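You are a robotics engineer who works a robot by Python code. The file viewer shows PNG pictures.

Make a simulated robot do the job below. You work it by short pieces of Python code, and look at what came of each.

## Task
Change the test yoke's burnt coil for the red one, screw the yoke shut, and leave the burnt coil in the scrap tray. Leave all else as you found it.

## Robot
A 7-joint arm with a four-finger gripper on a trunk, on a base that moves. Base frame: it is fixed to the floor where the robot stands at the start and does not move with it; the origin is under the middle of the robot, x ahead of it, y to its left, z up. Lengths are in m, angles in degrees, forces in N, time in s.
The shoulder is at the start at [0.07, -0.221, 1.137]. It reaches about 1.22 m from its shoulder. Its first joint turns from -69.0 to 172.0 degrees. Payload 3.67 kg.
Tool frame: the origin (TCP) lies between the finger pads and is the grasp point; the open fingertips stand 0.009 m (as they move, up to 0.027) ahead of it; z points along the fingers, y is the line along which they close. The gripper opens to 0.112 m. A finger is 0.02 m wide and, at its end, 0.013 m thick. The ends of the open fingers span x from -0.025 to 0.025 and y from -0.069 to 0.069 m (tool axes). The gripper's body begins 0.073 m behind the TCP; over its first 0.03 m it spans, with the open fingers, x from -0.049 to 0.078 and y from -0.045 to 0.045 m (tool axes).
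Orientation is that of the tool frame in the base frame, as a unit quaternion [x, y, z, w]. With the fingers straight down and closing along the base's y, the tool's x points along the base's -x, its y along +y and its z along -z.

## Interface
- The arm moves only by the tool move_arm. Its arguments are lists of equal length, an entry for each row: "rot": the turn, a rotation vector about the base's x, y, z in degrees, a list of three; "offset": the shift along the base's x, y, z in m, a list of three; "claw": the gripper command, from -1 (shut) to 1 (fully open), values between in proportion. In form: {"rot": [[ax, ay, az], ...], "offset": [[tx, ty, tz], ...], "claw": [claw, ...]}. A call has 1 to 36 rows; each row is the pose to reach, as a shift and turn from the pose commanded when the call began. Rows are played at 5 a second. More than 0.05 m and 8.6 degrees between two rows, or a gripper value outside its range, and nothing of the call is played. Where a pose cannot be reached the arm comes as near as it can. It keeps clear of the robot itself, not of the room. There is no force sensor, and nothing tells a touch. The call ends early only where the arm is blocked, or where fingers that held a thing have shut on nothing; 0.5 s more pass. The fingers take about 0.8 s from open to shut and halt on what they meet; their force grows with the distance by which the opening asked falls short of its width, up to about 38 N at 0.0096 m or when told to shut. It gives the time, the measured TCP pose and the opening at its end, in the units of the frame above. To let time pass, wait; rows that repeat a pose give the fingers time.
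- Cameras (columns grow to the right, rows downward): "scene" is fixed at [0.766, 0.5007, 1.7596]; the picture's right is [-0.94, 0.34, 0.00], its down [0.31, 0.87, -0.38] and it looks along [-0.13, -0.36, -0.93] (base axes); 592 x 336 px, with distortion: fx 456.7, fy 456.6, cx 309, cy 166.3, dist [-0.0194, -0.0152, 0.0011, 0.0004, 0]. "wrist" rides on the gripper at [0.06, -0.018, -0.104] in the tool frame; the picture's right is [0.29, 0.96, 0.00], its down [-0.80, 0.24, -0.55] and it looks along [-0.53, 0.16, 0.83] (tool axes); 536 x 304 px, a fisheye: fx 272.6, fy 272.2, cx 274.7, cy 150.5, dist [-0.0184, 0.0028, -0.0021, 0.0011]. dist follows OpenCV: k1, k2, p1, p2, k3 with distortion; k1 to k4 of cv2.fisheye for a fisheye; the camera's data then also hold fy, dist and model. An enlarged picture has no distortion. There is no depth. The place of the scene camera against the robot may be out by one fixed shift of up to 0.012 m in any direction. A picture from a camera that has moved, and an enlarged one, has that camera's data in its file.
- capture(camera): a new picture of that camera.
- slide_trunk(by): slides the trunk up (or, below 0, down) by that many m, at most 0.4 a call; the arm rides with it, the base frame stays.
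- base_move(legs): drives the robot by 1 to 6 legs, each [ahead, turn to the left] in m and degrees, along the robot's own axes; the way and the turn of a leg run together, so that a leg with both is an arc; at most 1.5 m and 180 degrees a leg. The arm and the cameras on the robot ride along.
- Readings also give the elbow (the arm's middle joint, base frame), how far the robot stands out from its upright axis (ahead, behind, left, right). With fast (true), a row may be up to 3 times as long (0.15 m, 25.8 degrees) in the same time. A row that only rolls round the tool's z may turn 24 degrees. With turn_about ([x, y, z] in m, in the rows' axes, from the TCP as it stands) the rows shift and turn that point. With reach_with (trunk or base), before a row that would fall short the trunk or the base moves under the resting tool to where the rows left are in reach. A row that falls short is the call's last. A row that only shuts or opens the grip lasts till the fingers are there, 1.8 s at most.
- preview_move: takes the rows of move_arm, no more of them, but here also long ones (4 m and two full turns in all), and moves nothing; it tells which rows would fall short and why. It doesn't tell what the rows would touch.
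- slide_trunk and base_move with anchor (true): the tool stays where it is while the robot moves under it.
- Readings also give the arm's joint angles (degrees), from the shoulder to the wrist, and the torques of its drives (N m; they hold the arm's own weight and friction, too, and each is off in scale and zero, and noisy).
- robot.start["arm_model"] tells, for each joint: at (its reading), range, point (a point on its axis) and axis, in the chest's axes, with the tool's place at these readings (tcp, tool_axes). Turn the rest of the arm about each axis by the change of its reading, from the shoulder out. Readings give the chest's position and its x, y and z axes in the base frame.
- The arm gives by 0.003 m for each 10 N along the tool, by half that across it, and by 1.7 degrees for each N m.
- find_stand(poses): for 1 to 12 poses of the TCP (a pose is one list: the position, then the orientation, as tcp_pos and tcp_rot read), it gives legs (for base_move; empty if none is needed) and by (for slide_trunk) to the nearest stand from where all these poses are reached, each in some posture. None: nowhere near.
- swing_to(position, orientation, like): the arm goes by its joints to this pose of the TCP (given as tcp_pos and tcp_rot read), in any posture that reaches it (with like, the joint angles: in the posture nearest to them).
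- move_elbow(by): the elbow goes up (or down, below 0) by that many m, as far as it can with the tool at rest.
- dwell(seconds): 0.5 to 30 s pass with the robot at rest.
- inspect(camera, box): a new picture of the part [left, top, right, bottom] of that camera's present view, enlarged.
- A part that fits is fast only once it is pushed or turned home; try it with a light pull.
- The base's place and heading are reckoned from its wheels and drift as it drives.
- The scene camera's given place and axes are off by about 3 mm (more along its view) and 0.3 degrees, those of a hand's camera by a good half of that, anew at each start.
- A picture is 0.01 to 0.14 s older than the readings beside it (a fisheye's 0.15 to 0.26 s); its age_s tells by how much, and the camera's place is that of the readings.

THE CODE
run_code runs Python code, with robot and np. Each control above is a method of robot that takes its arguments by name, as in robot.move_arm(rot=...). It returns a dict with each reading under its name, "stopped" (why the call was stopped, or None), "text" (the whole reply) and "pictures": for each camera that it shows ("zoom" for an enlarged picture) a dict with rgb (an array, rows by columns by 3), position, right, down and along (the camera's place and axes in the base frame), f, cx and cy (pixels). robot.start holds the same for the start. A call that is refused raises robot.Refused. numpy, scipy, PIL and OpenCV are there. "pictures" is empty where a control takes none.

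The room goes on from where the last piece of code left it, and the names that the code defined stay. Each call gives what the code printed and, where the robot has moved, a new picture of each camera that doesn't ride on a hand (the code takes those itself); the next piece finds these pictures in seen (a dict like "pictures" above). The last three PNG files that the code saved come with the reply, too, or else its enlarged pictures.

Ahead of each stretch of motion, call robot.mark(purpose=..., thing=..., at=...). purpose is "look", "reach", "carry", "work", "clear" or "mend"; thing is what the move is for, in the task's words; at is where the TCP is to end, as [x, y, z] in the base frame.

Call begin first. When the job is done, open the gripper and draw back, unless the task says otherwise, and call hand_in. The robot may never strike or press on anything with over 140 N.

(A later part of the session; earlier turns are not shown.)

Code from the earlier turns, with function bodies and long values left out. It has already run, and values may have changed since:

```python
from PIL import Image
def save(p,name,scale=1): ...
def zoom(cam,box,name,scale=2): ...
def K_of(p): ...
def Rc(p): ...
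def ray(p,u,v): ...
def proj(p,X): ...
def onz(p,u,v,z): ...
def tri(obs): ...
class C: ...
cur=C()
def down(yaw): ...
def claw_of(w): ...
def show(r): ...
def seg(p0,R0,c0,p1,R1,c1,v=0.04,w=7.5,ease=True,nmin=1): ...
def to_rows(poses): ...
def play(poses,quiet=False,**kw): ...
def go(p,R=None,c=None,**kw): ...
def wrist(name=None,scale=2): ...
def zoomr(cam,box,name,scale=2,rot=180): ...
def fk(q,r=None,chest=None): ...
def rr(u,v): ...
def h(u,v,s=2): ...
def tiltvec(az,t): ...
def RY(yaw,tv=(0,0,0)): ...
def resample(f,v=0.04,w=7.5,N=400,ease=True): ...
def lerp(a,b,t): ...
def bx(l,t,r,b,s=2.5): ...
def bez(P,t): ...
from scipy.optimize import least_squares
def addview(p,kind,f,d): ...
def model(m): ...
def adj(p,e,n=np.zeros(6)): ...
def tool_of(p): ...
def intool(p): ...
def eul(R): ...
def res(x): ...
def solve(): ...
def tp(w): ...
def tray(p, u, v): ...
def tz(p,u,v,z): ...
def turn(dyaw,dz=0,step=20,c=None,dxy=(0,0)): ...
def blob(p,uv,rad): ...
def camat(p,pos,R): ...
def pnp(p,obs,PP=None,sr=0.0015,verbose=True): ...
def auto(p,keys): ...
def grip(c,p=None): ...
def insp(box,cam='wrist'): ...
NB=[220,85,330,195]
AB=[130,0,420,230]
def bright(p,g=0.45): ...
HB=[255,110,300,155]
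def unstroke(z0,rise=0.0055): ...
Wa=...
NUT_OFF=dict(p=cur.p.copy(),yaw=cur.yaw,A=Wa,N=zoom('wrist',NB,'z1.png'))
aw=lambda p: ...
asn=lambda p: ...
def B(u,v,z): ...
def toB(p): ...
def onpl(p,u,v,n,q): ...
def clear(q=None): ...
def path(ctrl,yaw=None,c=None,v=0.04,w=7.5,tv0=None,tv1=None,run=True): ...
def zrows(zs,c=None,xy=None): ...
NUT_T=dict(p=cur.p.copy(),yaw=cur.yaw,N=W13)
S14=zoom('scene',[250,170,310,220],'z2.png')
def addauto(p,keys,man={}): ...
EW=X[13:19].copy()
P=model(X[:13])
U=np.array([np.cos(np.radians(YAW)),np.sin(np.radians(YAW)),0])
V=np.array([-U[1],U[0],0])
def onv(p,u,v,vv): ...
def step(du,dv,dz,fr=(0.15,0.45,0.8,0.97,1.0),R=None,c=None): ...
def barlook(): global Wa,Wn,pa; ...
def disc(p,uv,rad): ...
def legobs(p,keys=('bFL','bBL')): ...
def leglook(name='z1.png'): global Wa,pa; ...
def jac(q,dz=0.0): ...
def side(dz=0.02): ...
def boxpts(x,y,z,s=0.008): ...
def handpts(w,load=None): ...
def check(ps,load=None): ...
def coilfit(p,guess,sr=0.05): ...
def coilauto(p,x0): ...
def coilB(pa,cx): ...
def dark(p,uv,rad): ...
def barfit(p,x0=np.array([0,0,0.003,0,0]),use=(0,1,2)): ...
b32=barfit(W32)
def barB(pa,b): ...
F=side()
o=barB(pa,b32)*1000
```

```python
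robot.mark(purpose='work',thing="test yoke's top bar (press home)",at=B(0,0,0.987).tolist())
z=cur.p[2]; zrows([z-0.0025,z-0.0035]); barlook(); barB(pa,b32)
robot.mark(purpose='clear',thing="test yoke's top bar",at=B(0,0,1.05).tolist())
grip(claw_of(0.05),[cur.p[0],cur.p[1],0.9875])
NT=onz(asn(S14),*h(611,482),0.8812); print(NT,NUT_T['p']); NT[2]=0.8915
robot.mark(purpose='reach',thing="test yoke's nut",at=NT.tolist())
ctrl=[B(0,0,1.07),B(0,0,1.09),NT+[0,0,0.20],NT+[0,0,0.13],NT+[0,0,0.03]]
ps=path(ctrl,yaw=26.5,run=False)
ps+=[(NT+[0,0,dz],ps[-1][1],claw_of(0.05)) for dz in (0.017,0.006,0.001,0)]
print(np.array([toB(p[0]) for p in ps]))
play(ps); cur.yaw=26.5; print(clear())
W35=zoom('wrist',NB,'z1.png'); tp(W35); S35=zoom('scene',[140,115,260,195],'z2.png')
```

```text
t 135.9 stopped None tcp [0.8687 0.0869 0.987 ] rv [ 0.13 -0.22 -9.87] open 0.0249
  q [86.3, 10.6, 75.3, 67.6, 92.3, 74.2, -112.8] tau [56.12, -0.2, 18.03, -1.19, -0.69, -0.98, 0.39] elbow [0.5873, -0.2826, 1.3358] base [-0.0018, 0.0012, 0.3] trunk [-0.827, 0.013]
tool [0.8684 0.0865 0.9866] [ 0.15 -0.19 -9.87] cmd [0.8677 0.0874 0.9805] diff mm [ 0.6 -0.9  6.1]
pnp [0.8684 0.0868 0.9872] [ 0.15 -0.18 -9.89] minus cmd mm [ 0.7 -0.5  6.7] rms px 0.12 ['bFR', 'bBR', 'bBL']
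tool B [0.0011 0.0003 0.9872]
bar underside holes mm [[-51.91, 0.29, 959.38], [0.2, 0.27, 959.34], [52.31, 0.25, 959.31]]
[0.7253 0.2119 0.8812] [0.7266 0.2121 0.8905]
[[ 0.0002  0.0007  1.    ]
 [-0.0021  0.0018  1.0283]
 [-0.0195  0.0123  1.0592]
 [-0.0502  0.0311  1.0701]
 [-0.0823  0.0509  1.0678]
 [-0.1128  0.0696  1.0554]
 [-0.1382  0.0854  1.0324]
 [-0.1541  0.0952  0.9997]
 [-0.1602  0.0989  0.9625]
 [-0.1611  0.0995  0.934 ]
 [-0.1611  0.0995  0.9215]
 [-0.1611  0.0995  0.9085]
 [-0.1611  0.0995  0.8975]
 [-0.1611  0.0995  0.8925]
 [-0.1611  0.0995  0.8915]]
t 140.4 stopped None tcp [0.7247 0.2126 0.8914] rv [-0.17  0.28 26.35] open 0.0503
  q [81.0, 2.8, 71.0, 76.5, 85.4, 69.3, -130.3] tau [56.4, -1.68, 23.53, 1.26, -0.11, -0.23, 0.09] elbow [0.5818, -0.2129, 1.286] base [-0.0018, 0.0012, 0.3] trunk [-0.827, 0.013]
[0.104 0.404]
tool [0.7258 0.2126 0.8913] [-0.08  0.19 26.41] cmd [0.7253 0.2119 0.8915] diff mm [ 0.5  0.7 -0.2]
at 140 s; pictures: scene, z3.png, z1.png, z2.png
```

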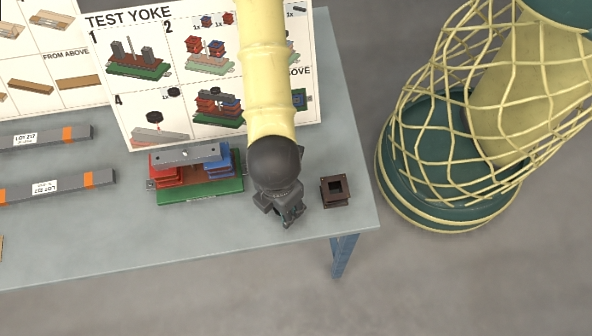

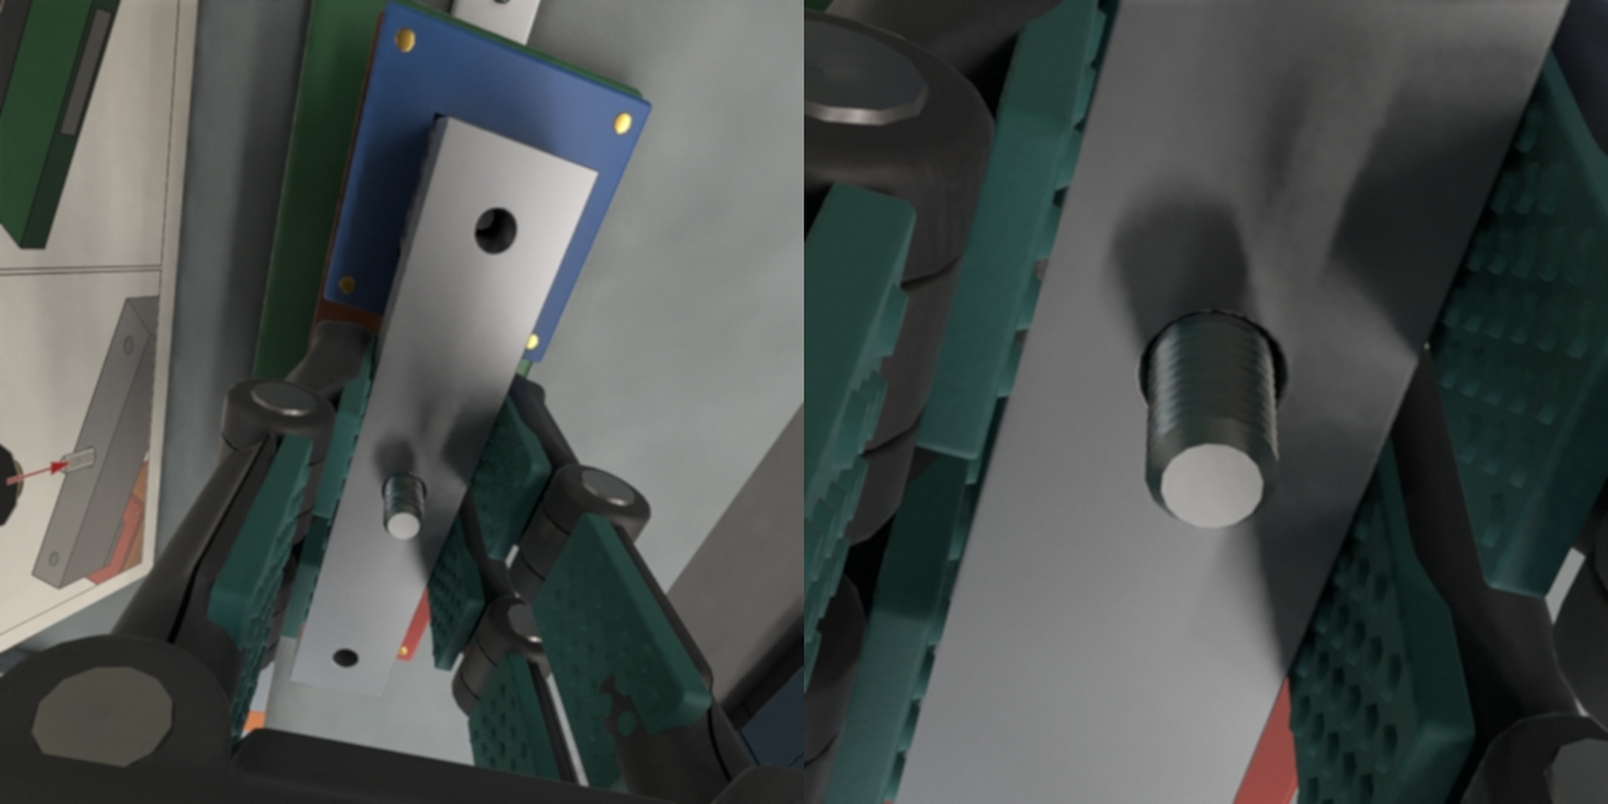

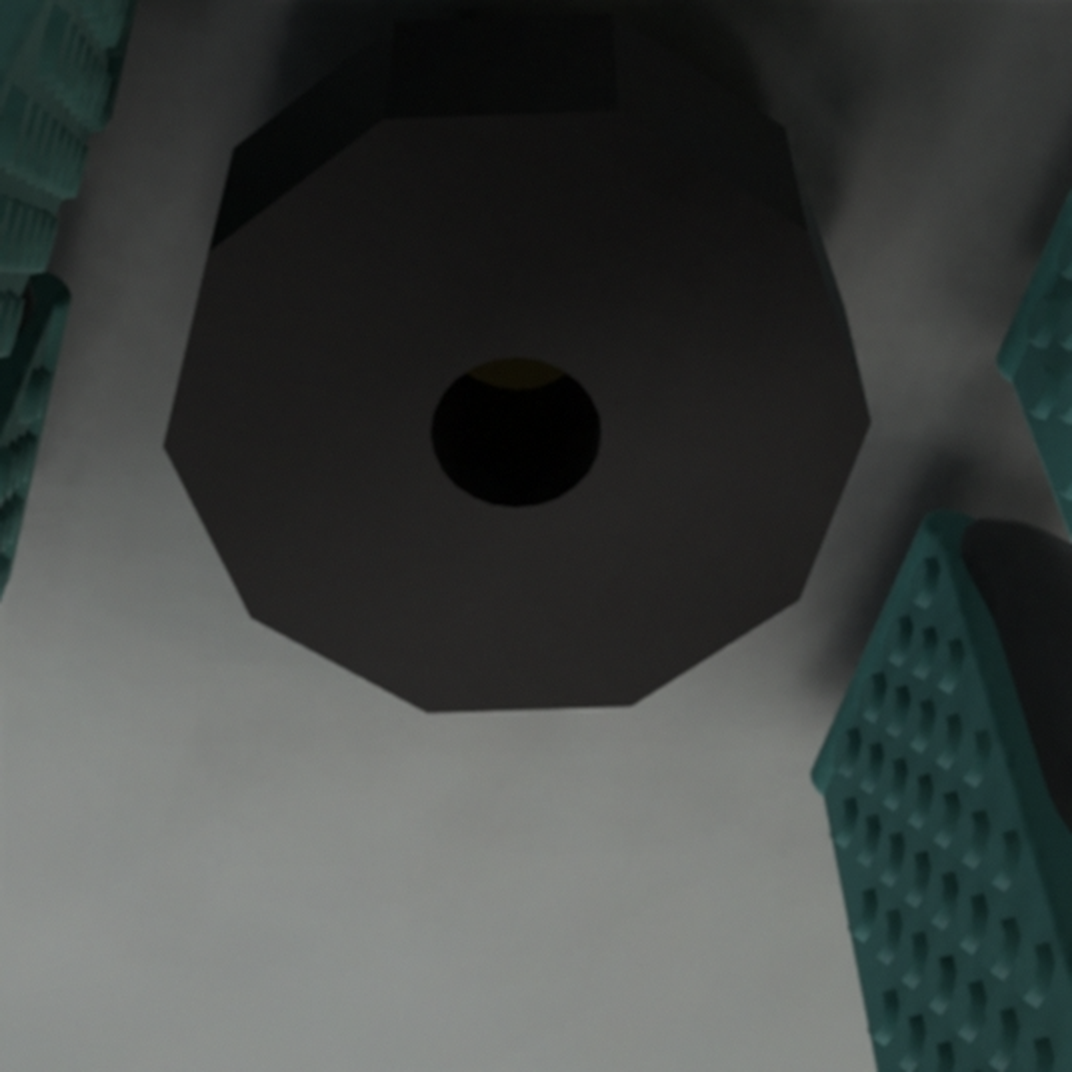

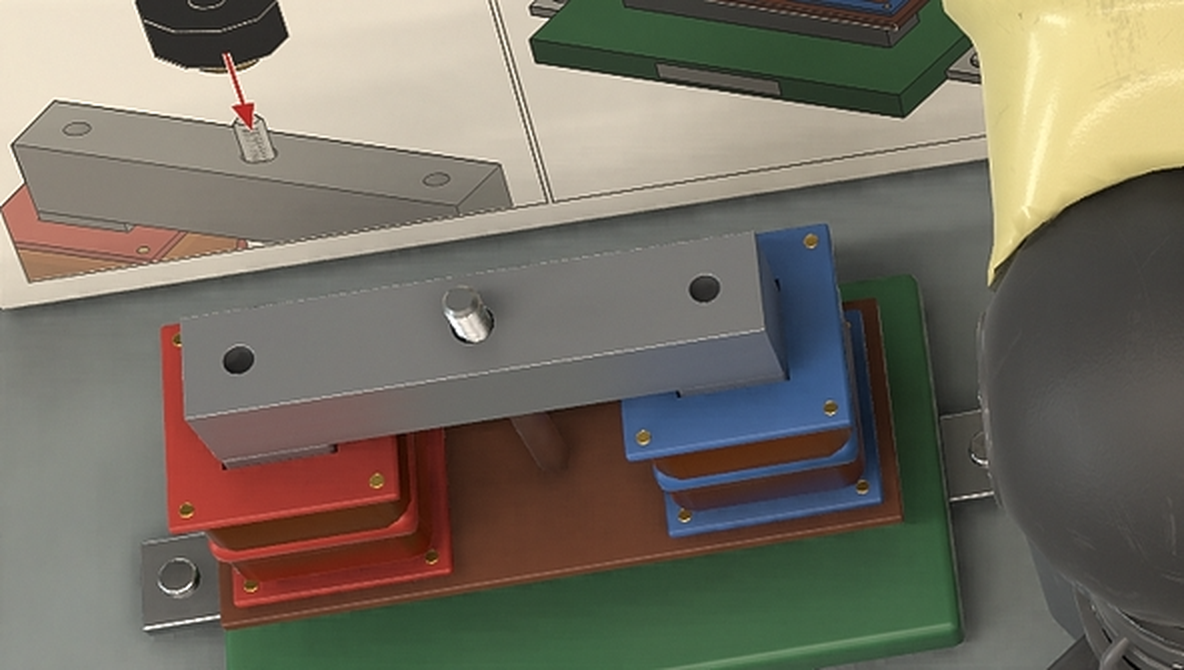

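```python
def nutfit(p,cs,R0=0.01807):
    # cs: top-face corners in order left, lower left, bottom left, bottom right, lower right, right
    q=adj(intool(p),EW); a=np.radians([-108,-144,180,144,108,72])[:len(cs)]+np.radians(18)
    M=lambda x:x[:3]+np.c_[R0*np.cos(a+x[3]),R0*np.sin(a+x[3]),0*a]
    o=np.array([h(*c) for c in cs]); ok=~np.isnan(o[:,0])
    s=least_squares(lambda x:(proj(q,M(x))-o)[ok].ravel(),np.array([0,0,0.01,0]),x_scale=0.001); print('nut in tool',(s.x[:3]*1000).round(2),np.degrees(s.x[3]).round(1),np.abs(s.fun).max().round(2)); return s.x
n35=nutfit(W35,[(164,446),(251,617),(427,713),(632,706),(800,600),(871,421)])
nref=nutfit(NUT_OFF['N'],[(np.nan,np.nan),(269,622),(442,715),(644,709),(np.nan,np.nan),(np.nan,np.nan)])
pp=cur.p+cur.R.apply([n35[0]*0.8,n35[1]*0.8,0])
play([(pp,cur.R,claw_of(0.042)),(pp,cur.R,-1),(pp,cur.R,-1)])
W36=zoom('wrist',NB,'z1.png')
def nuthole(p,z=0.010,g=(535,445)):
    uv=dark(p,h(*g),40); t=tz(p,*uv,z); print('hole px',(np.array(uv)*2+.5).round(1),'in tool mm',(t*1000).round(2)); return t
nuthole(NUT_OFF['N']); nh=nuthole(W36,n35[2])
def nutlook():
    global Wa,Wn,pa
    Wa=insp(AB); pa=pnp(Wa,auto(Wa,['bBR','bBL','rBL']),sr=0.002); print('tool B',(toB(pa[0])*1000).round(2)); Wn=insp(NB)
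    Image.fromarray(np.hstack([Wa['rgb'],bright(Wn,0.5)])).resize((1608,804),Image.LANCZOS).save('z3.png')
# the red coil sits 0.45 mm toward the front of where the burnt one did
P0=dict(P)
for k in list(P):
    if k.startswith('r'): P[k]=P0[k]+0.00045*V-0.0001*U
TOP=B(0,0,1.040)
robot.mark(purpose='carry',thing="test yoke's nut",at=B(0,0,1.019).tolist())
ctrl=[NT+[0,0,0.14],NT+[0,0,0.19],B(-0.01,0.005,1.10),TOP+[0,0,0.035],TOP]
ps=path(ctrl,yaw=44,run=False); ps+=[(TOP+[0,0,dz],ps[-1][1],-1) for dz in (-0.006,-0.008,-0.008)]
print(np.array([toB(p[0]) for p in ps]))
if abs(cur.r['opening']-0.033)<0.002:
    play(ps); cur.yaw=44; nutlook(); nh=nuthole(Wn,n35[2]); print('nut bottom',(toB(pa[0]+pa[1].apply(nh+[0,0,0.02]))*1000).round(2))
```

```text
nut in tool [ 0.3  -1.31  9.5 ] -18.9 0.37
nut in tool [-0.66 -0.22 10.95] -18.9 0.21
t 141.2 stopped None tcp [0.7251 0.2114 0.8906] rv [-0.17  0.28 26.35] open 0.0321
  q [81.1, 3.0, 71.0, 76.7, 85.5, 69.3, -130.4] tau [55.98, -3.64, 23.1, 0.79, 0.17, -0.11, 0.01] elbow [0.5812, -0.2145, 1.2866] base [-0.0018, 0.0012, 0.3] trunk [-0.827, 0.013]
hole px [531.8 440.2] in tool mm [-0.09 -0.38 10.  ]
hole px [542.1 437.8] in tool mm [ 0.46 -0.    9.5 ]
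[[-0.1607  0.0986  0.9038]
 [-0.1605  0.0986  0.9318]
 [-0.1581  0.0973  0.969 ]
 [-0.1504  0.0926  1.0051]
 [-0.1339  0.0824  1.0367]
 [-0.1089  0.0669  1.0593]
 [-0.0793  0.0486  1.0726]
 [-0.0479  0.0292  1.0775]
 [-0.0167  0.01    1.0719]
 [-0.001   0.0006  1.0522]
 [ 0.      0.      1.04  ]
 [ 0.      0.      1.034 ]
 [ 0.      0.      1.032 ]
 [ 0.      0.      1.032 ]]
t 144.2 stopped None tcp [0.8686 0.0841 1.0327] rv [-0.09 -0.21 43.94] open 0.0321
  q [89.3, 11.7, 76.4, 70.0, 94.1, 76.7, -166.0] tau [62.3, 0.45, 23.78, -1.08, -0.08, -0.15, 0.2] elbow [0.5843, -0.2904, 1.3616] base [-0.0018, 0.0012, 0.3] trunk [-0.827, 0.013]
pnp [0.8674 0.0843 1.0336] [-0.11 -0.15 44.  ] minus cmd mm [ 0.1 -2.4  1.6] rms px 0.19 ['bBR', 'bBL', 'rBL']
tool B [   0.45   -2.33 1033.61]
hole px [542. 445.] in tool mm [0.05 0.12 9.5 ]
nut bottom [   0.42   -2.27 1004.11]
at 144 s; pictures: scene, z1.png, z3.png
```

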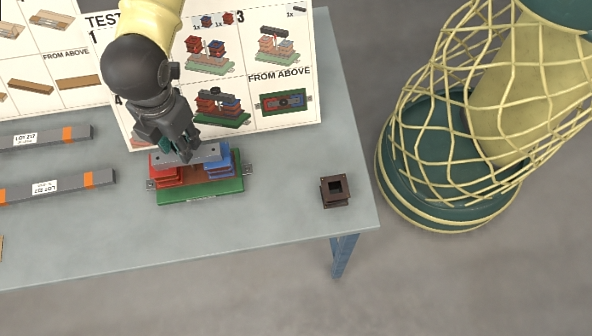

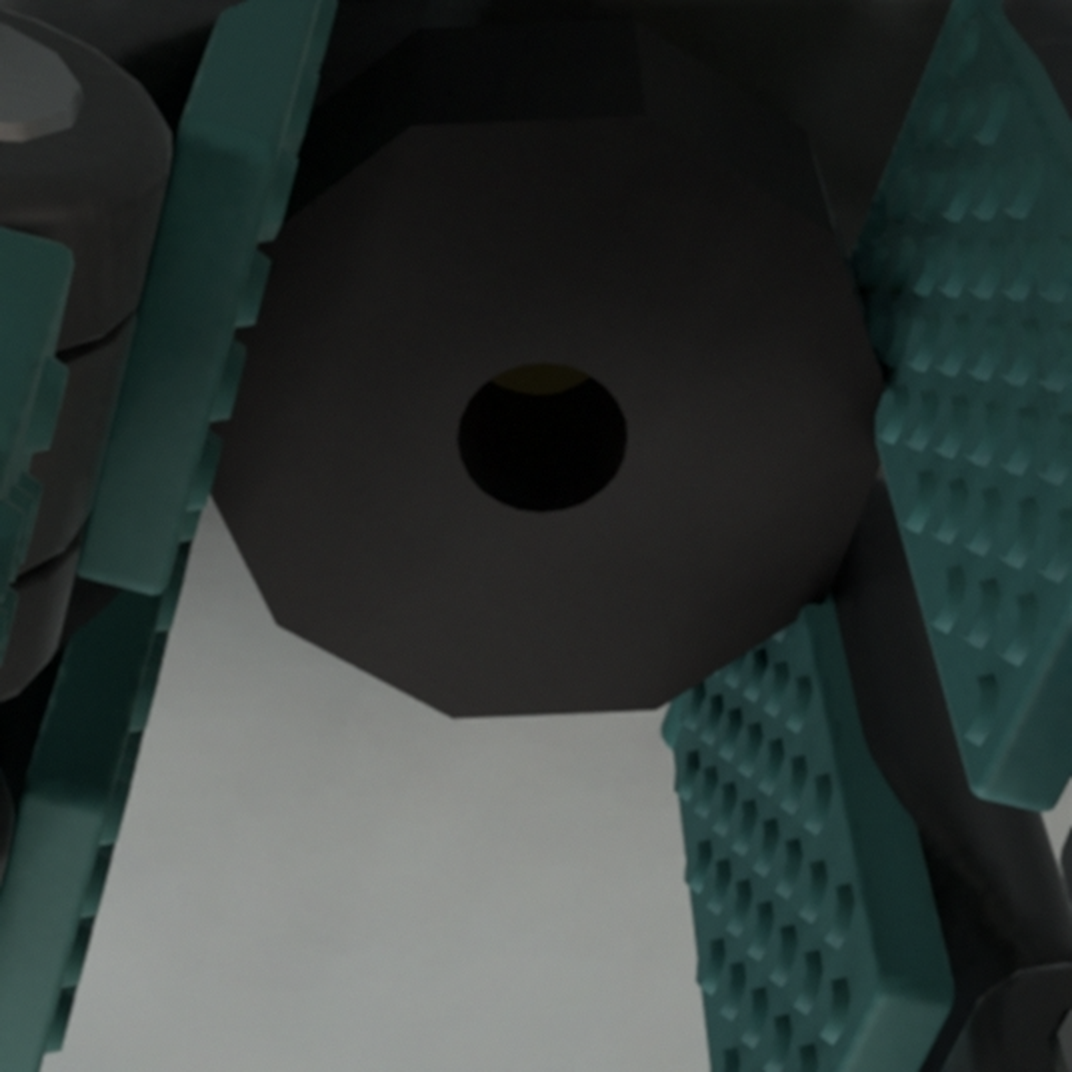

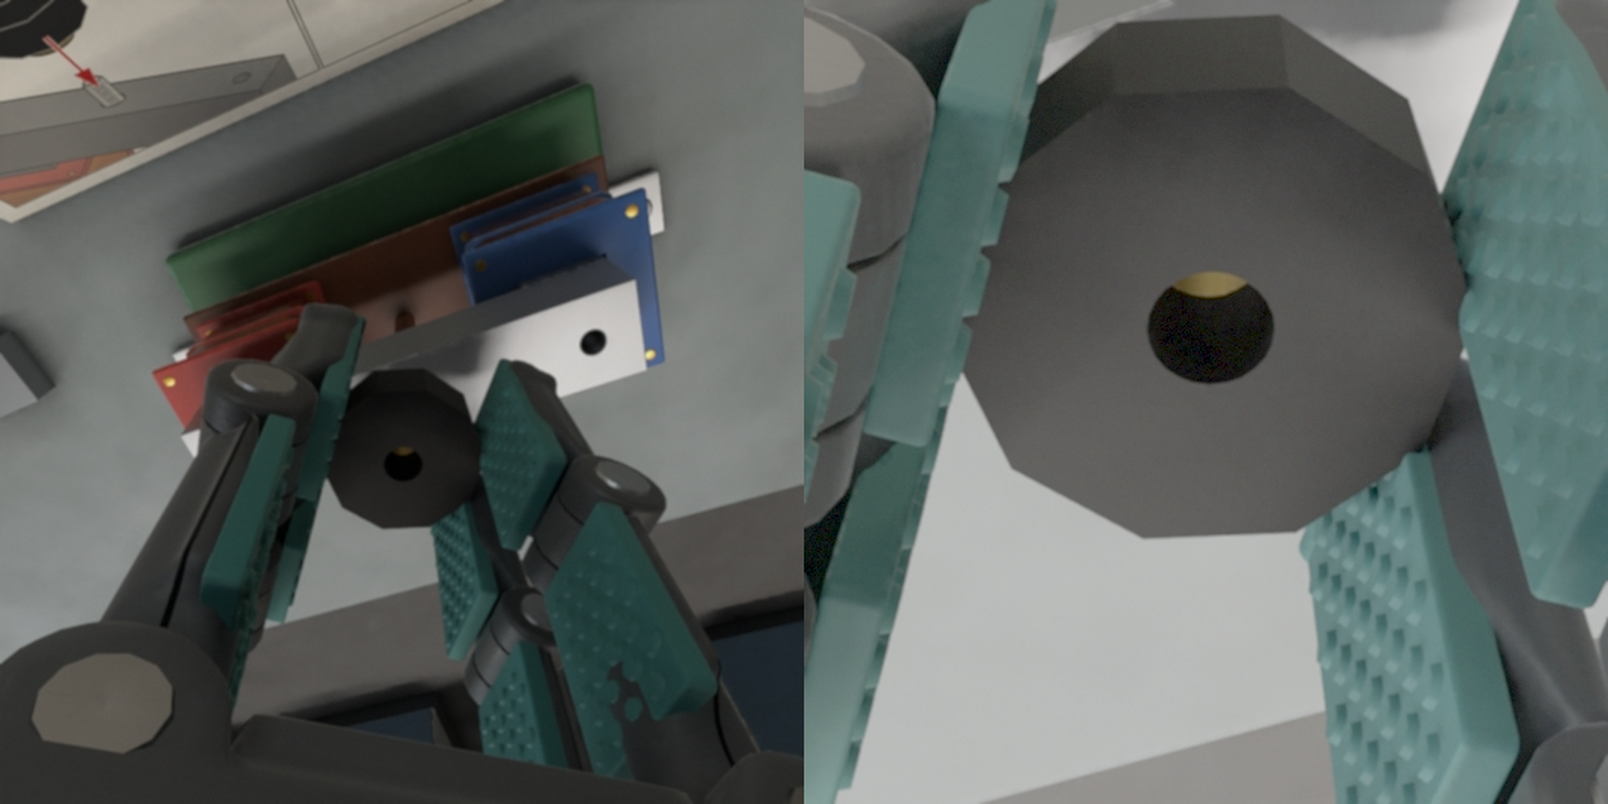

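```python
nh=nuthole(W36,0.0098)
Pn=P; P=P0; pr=pnp(NUT_OFF['A'],auto(NUT_OFF['A'],['bBR','bBL','rBL']),sr=0.002); P=Pn
nb=lambda pa,nh:toB(pa[0]+pa[1].apply(nh+[0,0,0.02]))*1000
print('ref',nb(pr,nuthole(NUT_OFF['N'],0.0104)))
o=nb(pa,nh); print(o)
step(-o[0]*0.8,-o[1]*0.8,-3.5,fr=(0.4,0.9,1.0,1.0))
nutlook(); side(); o=nb(pa,nh); print(o)
```

```text
hole px [542.1 437.8] in tool mm [0.3  0.05 9.8 ]
pnp [0.8672 0.0861 1.0244] [ 0.27  0.19 43.75] minus cmd mm [-0.1 -0.6 -7.6] rms px 0.19 ['bBR', 'bBL', 'rBL']
hole px [531.8 440.2] in tool mm [-0.31 -0.31 10.4 ]
ref [  0.2512  -0.5103 993.9997]
[   0.3297   -2.5109 1003.8045]
t 145.1 stopped None tcp [0.8661 0.0883 1.0301] rv [-0.09 -0.21 43.94] open 0.0321
  q [89.1, 11.2, 76.3, 69.5, 94.0, 76.5, -165.9] tau [62.39, 0.92, 23.92, -0.54, 0.05, -0.14, 0.14] elbow [0.5876, -0.2869, 1.3594] base [-0.0018, 0.0012, 0.3] trunk [-0.827, 0.013]
pnp [0.8673 0.088  1.0294] [-0.08 -0.24 43.96] minus cmd mm [-0.1 -0.6  0.9] rms px 0.07 ['bBR', 'bBL', 'rBL']
tool B [  -0.21    1.37 1029.42]
side force on tool (u,v) [-0.1  0.1]
[ -0.3216   1.2409 999.6188]
at 145 s; pictures: scene, z3.png
```

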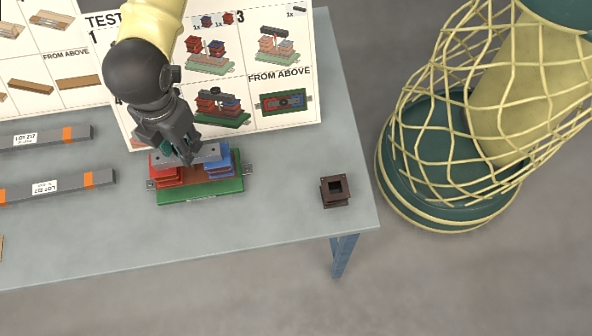

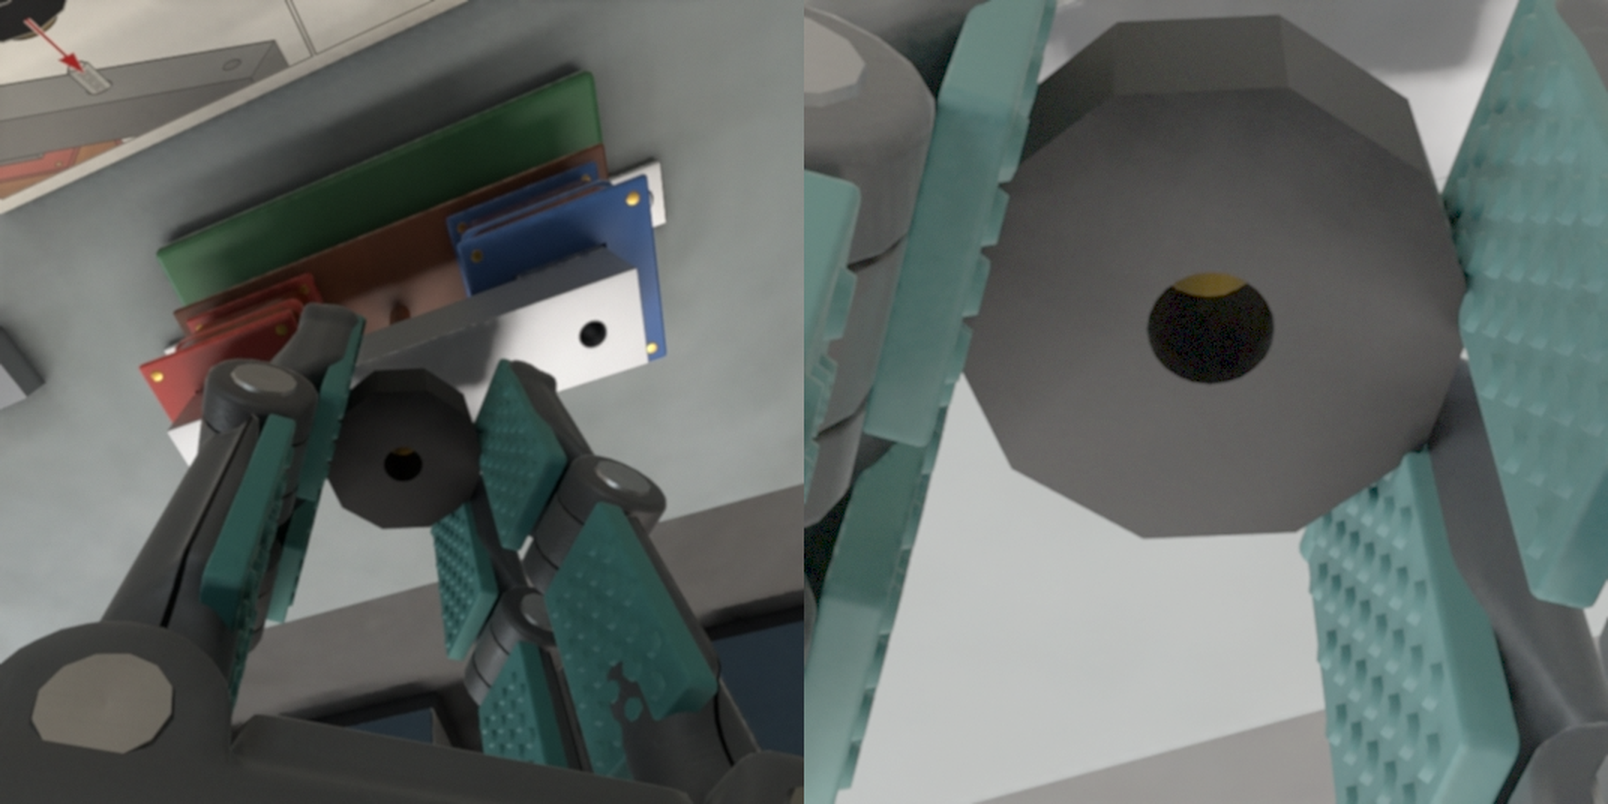

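```python
step(0.4,-1.0,-6,fr=(0.05,0.25,0.6,0.92,1.0))
nutlook(); F=side(); o=nb(pa,nh); print(o)
```

```text
t 146.9 stopped None tcp [0.8679 0.087  1.0217] rv [-0.04 -0.11 43.94] open 0.0321
  q [88.7, 11.2, 76.1, 69.1, 93.9, 76.3, -166.2] tau [62.69, -0.4, 24.08, -1.73, -0.24, -0.98, 0.06] elbow [0.5873, -0.2863, 1.3547] base [-0.0018, 0.0012, 0.3] trunk [-0.827, 0.013]
pnp [0.8682 0.087  1.023 ] [-0.09 -0.08 44.  ] minus cmd mm [ 0.6 -0.6  0.5] rms px 0.12 ['bBR', 'bBL', 'rBL']
tool B [   0.84    0.49 1023.  ]
side force on tool (u,v) [-2.6 -2.6]
[  0.6911   0.2911 993.1978]
at 147 s; pictures: scene, z3.png
```

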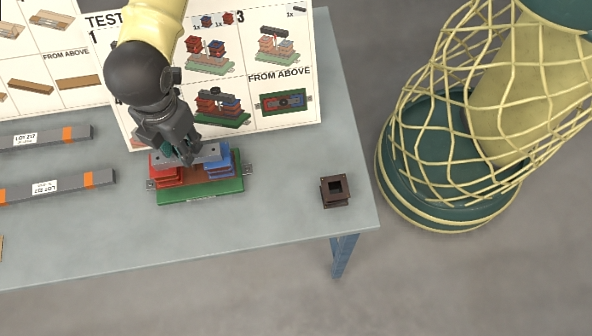

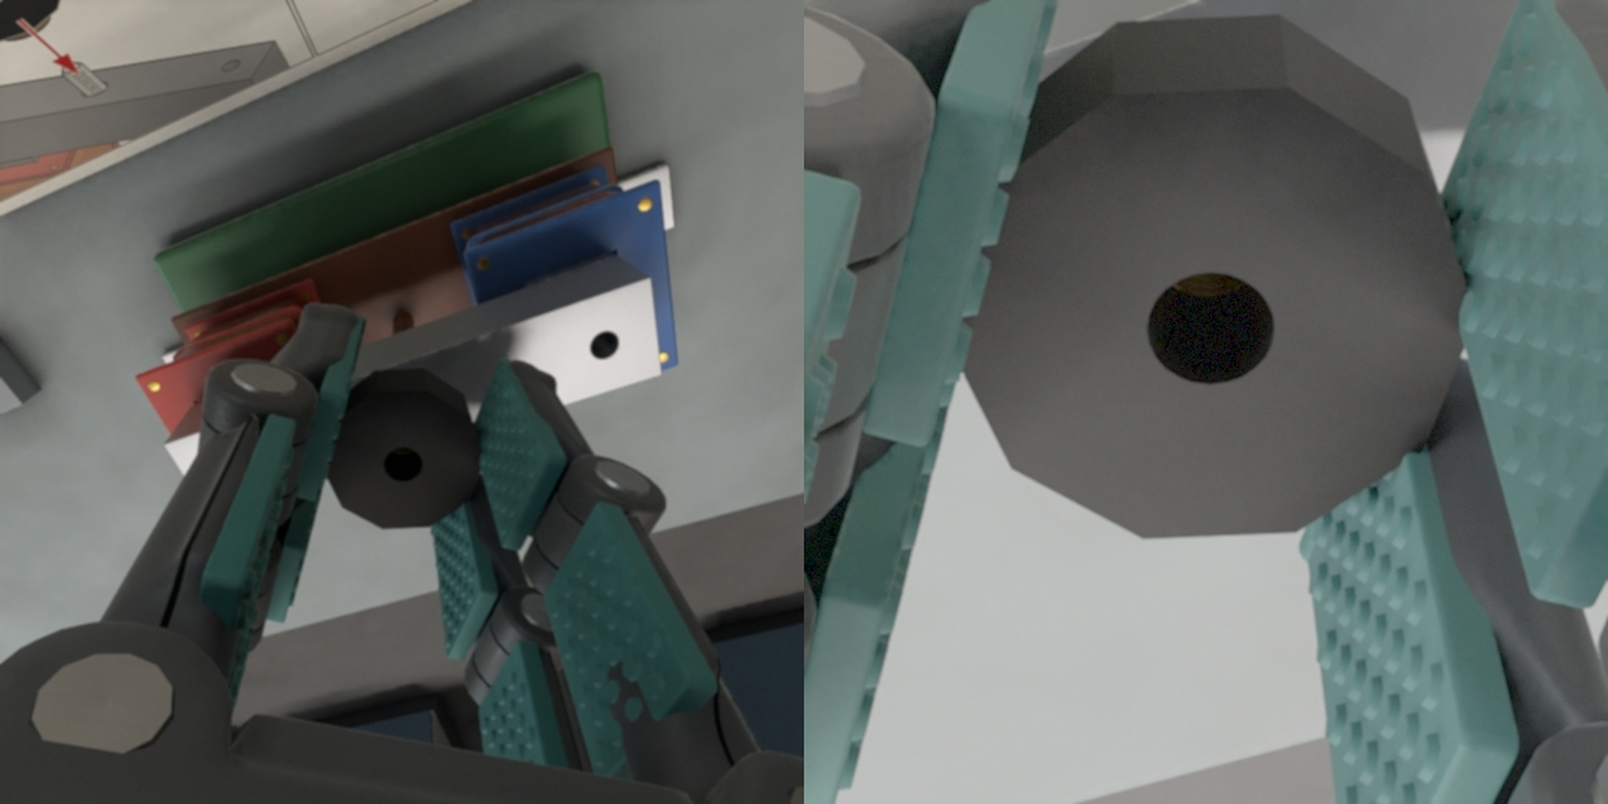

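```python
step(-0.4,-0.4,-5.5,fr=(0.35,0.8,1.0))
nutlook(); F=side(); o=nb(pa,nh); print(o); H0=insp(HB)
robot.mark(purpose='work',thing="test yoke's nut (screw on)",at=B(0,0,1.014).tolist())
turn(-324,-0.0012,step=18)
H1=insp(HB); Wa=insp(AB); tp(Wa); side()
Image.fromarray(np.hstack([bright(H0,.35),bright(H1,.35),Wa['rgb']])).save('z1.png')
```

```text
t 147.8 stopped None tcp [0.8675 0.089  1.0187] rv [ 0.11 -0.04 43.94] open 0.0321
  q [88.5, 11.1, 76.1, 68.9, 94.0, 76.1, -166.4] tau [58.64, 1.87, 19.61, -1.47, -0.46, -0.4, 0.11] elbow [0.5861, -0.2869, 1.3511] base [-0.0018, 0.0012, 0.3] trunk [-0.827, 0.013]
pnp [0.8676 0.087  1.0194] [ 0.16 -0.02 43.97] minus cmd mm [ 0.4 -0.3  2.4] rms px 0.16 ['bBR', 'bBL', 'rBL']
tool B [   0.19    0.43 1019.36]
side force on tool (u,v) [-2.5 -0.1]
[ -0.0869   0.2794 989.5567]
t 152.2 stopped None tcp [0.8675 0.0869 1.017 ] rv [ 0.16  0.01 80.02] open 0.0321
  q [92.1, 9.7, 68.9, 68.7, 100.0, 71.6, 157.0] tau [61.5, -1.77, 20.98, -2.4, -0.74, -1.3, 0.02] elbow [0.585, -0.2763, 1.3866] base [-0.0018, 0.0012, 0.3] trunk [-0.827, 0.013]
tool [0.867  0.0873 1.0178] [ 0.2   0.11 80.05] cmd [0.8672 0.0873 1.0158] diff mm [-0.2 -0.   2. ]
side force on tool (u,v) [-5.2 -3. ]
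at 152 s; pictures: scene, z3.png, z1.png
```

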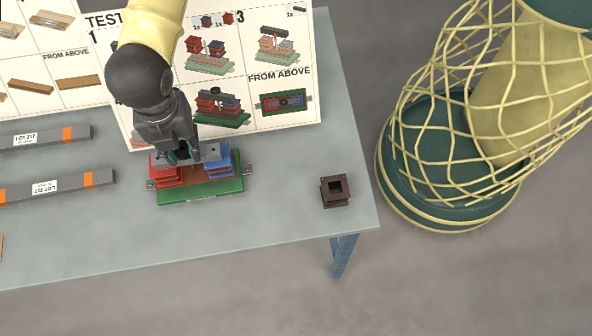

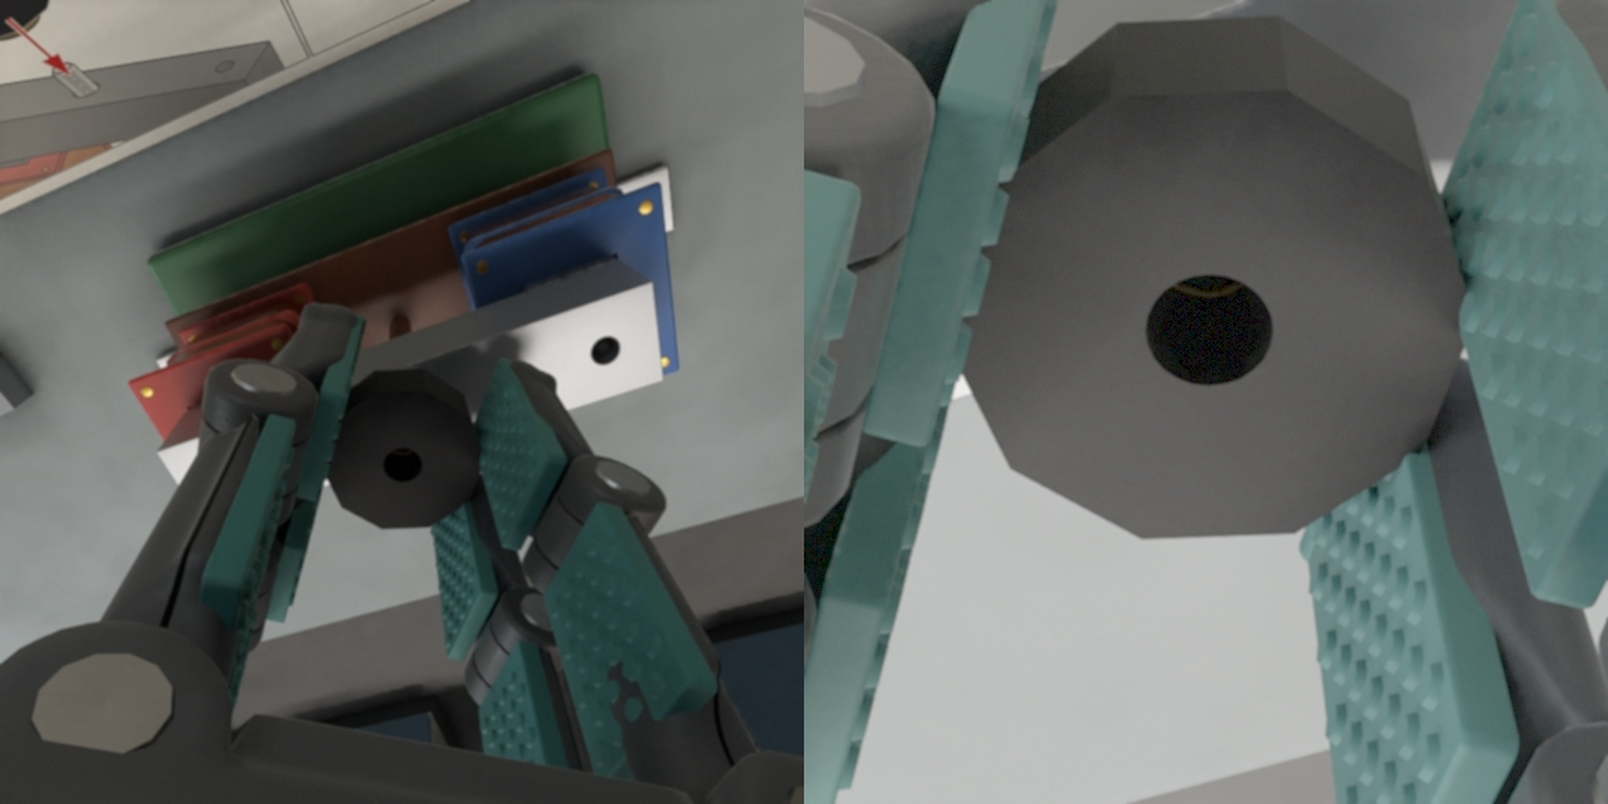

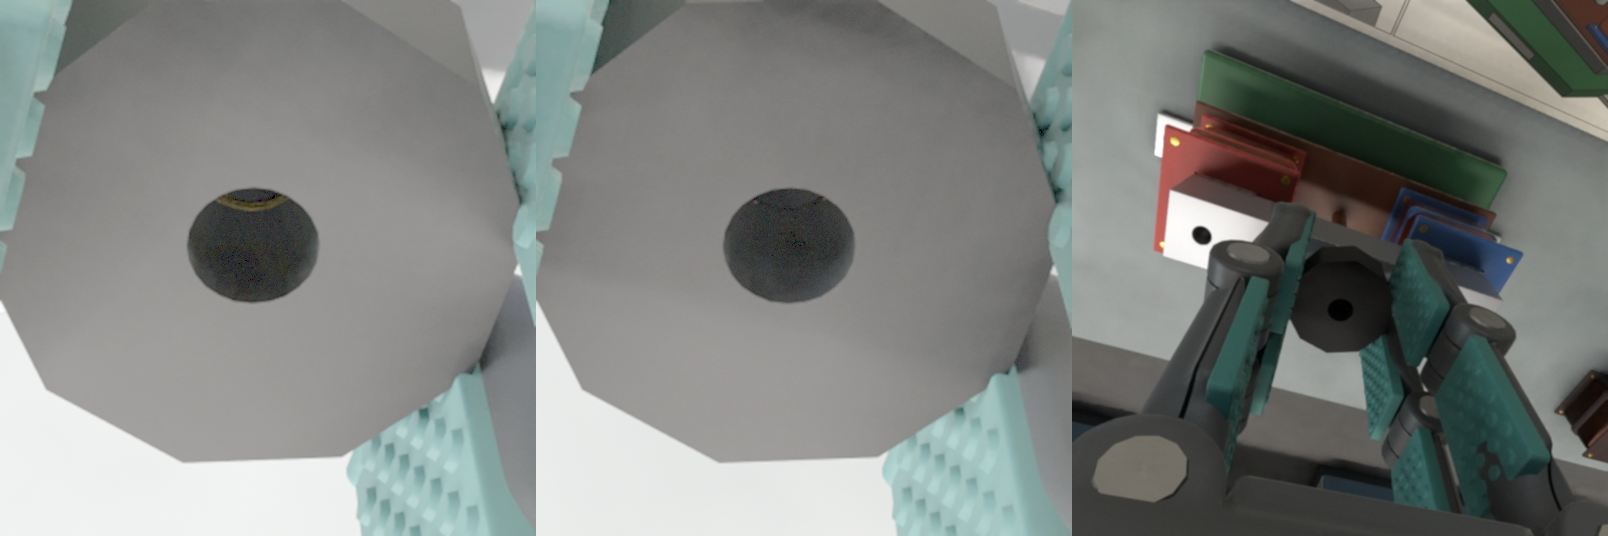

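```python
NXY=(cur.p-0.0003*U-0.0003*V)[:2]
def stroke(z0,ang=-324,name='z1.png',back=324):
    global H0,H1,Wa
    grip(claw_of(0.05),[NXY[0],NXY[1],z0])
    turn(back,0,step=23)
    r=grip(-1); print(r['opening']); H0=insp(HB)
    turn(ang,0.00125*ang/360-0.0004,step=20)
    H1=insp(HB); Wa=insp(AB); tp(Wa); side()
    Image.fromarray(np.hstack([bright(H0,.35),bright(H1,.35),Wa['rgb']])).save(name)
stroke(1.0168)
if abs(cur.r['joint torques'][6])<0.35: stroke(1.0157,name='z2.png')
```

```text
t 156.8 stopped None tcp [0.8676 0.0863 1.0167] rv [-0.15 -0.06 43.94] open 0.0504
  q [88.3, 11.3, 76.1, 69.3, 93.4, 76.0, -166.2] tau [61.97, 0.79, 23.77, -0.98, 0.26, -0.02, -0.01] elbow [0.5868, -0.2884, 1.3547] base [-0.0018, 0.0012, 0.3] trunk [-0.827, 0.013]
0.0321
t 161.9 stopped None tcp [0.8673 0.0868 1.0161] rv [ 0.07  0.09 79.54] open 0.0321
  q [92.1, 9.9, 69.0, 68.9, 99.7, 71.7, 157.5] tau [60.21, -1.19, 22.23, -2.8, 0.15, -0.94, 0.18] elbow [0.5876, -0.2762, 1.3841] base [-0.0018, 0.0012, 0.3] trunk [-0.827, 0.013]
tool [0.8664 0.0852 1.0165] [ 0.02  0.05 79.53] cmd [0.8668 0.087  1.0153] diff mm [-0.4 -1.8  1.2]
side force on tool (u,v) [-1.  -3.1]
t 166.3 stopped None tcp [0.8683 0.0884 1.0143] rv [ 0.11 -0.04 44.05] open 0.0499
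  q [87.7, 11.0, 76.3, 68.6, 93.2, 75.9, -166.6] tau [62.26, 0.4, 23.14, -1.12, 0.18, -0.24, 0.11] elbow [0.5876, -0.2886, 1.3529] base [-0.0018, 0.0012, 0.3] trunk [-0.827, 0.013]
0.0335
t 171.3 stopped None tcp [0.8675 0.0879 1.0146] rv [ 0.18 -0.15 79.61] open 0.0335
  q [91.6, 9.8, 69.4, 68.5, 99.5, 71.7, 157.2] tau [60.88, 3.28, 20.24, -3.19, -0.69, 0.04, 0.01] elbow [0.5894, -0.2774, 1.3809] base [-0.0018, 0.0012, 0.3] trunk [-0.827, 0.013]
tool [0.868  0.0885 1.0141] [ 0.17 -0.23 79.82] cmd [0.8668 0.087  1.0142] diff mm [ 1.2  1.5 -0.1]
side force on tool (u,v) [-2.8  2.1]
at 171 s; pictures: scene, z1.png, z2.png
```

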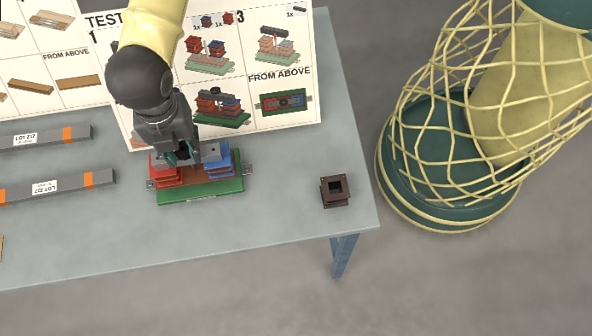

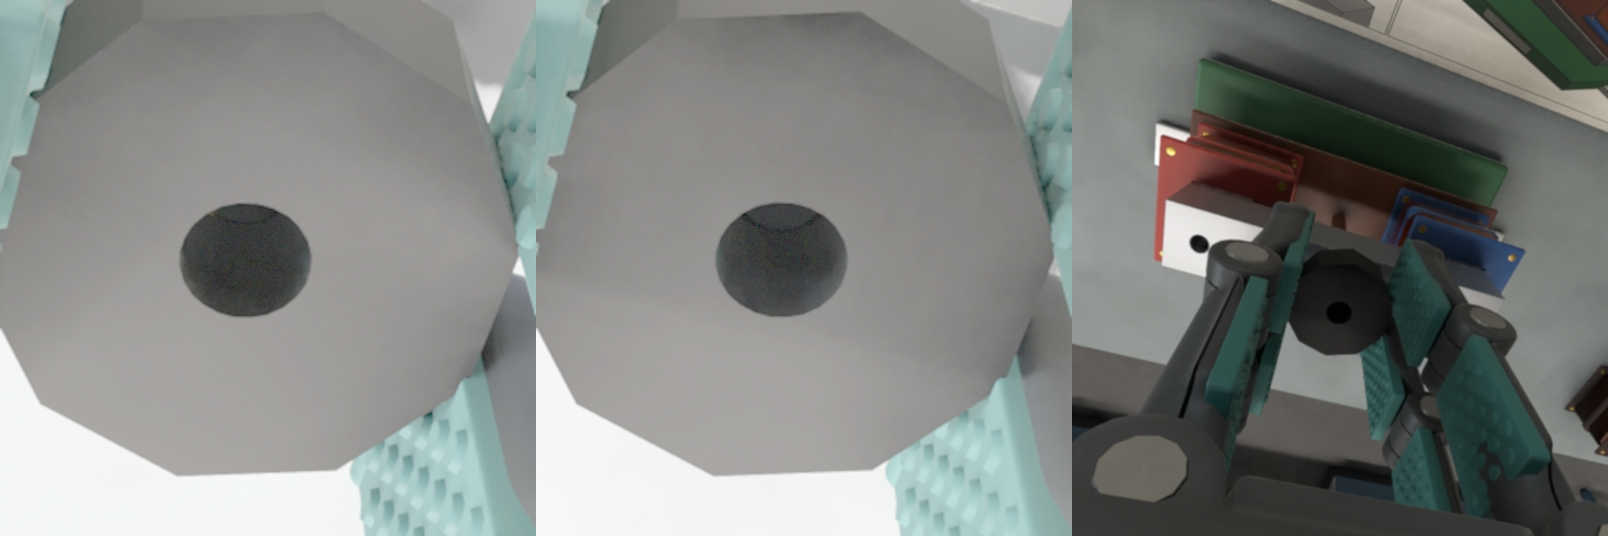

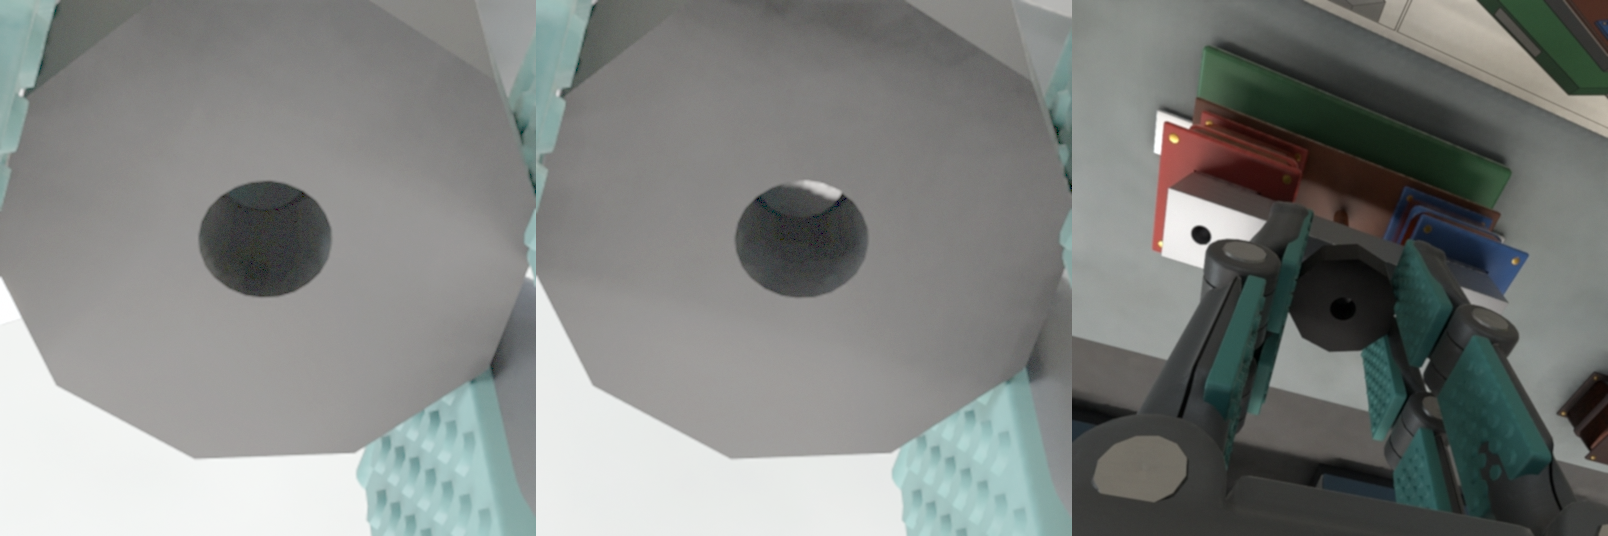

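```python
NXY=NXY+[-0.0002,-0.0003]
stroke(1.0150)
if abs(cur.r['joint torques'][6])<0.35: stroke(1.0142,ang=-108,name='z2.png',back=252)
```

```text
t 175.6 stopped None tcp [0.8673 0.0875 1.0148] rv [ 0.19  0.17 43.94] open 0.05
  q [87.7, 11.1, 76.3, 68.6, 93.3, 76.2, -166.6] tau [62.8, -0.14, 23.08, -1.24, 0.03, -0.2, 0.14] elbow [0.5867, -0.287, 1.3503] base [-0.0018, 0.0012, 0.3] trunk [-0.827, 0.013]
0.0335
t 180.6 stopped None tcp [0.8671 0.0876 1.0138] rv [ 0.31  0.19 79.7 ] open 0.0335
  q [91.6, 9.8, 69.3, 68.6, 99.5, 71.7, 157.2] tau [64.12, 1.5, 23.34, -3.49, -0.59, -0.13, 0.09] elbow [0.5883, -0.2763, 1.3796] base [-0.0018, 0.0012, 0.3] trunk [-0.827, 0.013]
tool [0.8677 0.087  1.0121] [ 0.31  0.07 79.81] cmd [0.8666 0.0867 1.0135] diff mm [ 1.1  0.3 -1.3]
side force on tool (u,v) [-2.7  1.2]
t 184.3 stopped None tcp [0.8681 0.0864 1.0144] rv [  0.25  -0.06 -28.02] open 0.0494
  q [88.4, 11.1, 75.3, 69.0, 94.0, 75.2, -94.3] tau [62.08, -0.77, 24.14, -0.23, 0.15, -0.07, 0.14] elbow [0.5867, -0.2865, 1.3533] base [-0.0018, 0.0012, 0.3] trunk [-0.827, 0.013]
0.0324
t 187.6 stopped None tcp [0.8668 0.0881 1.0141] rv [   0.26    0.02 -136.31] open 0.0324
  q [89.6, 10.6, 73.1, 68.9, 95.7, 74.2, 13.9] tau [60.42, 1.53, 21.04, -2.96, -0.79, -0.26, 0.01] elbow [0.585, -0.2861, 1.3674] base [-0.0018, 0.0012, 0.3] trunk [-0.827, 0.013]
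tool [0.866  0.0871 1.0141] [   0.18   -0.05 -136.35] cmd [0.8666 0.0867 1.0134] diff mm [-0.6  0.3  0.7]
side force on tool (u,v) [-3.6  1. ]
at 188 s; pictures: scene, z1.png, z2.png
```

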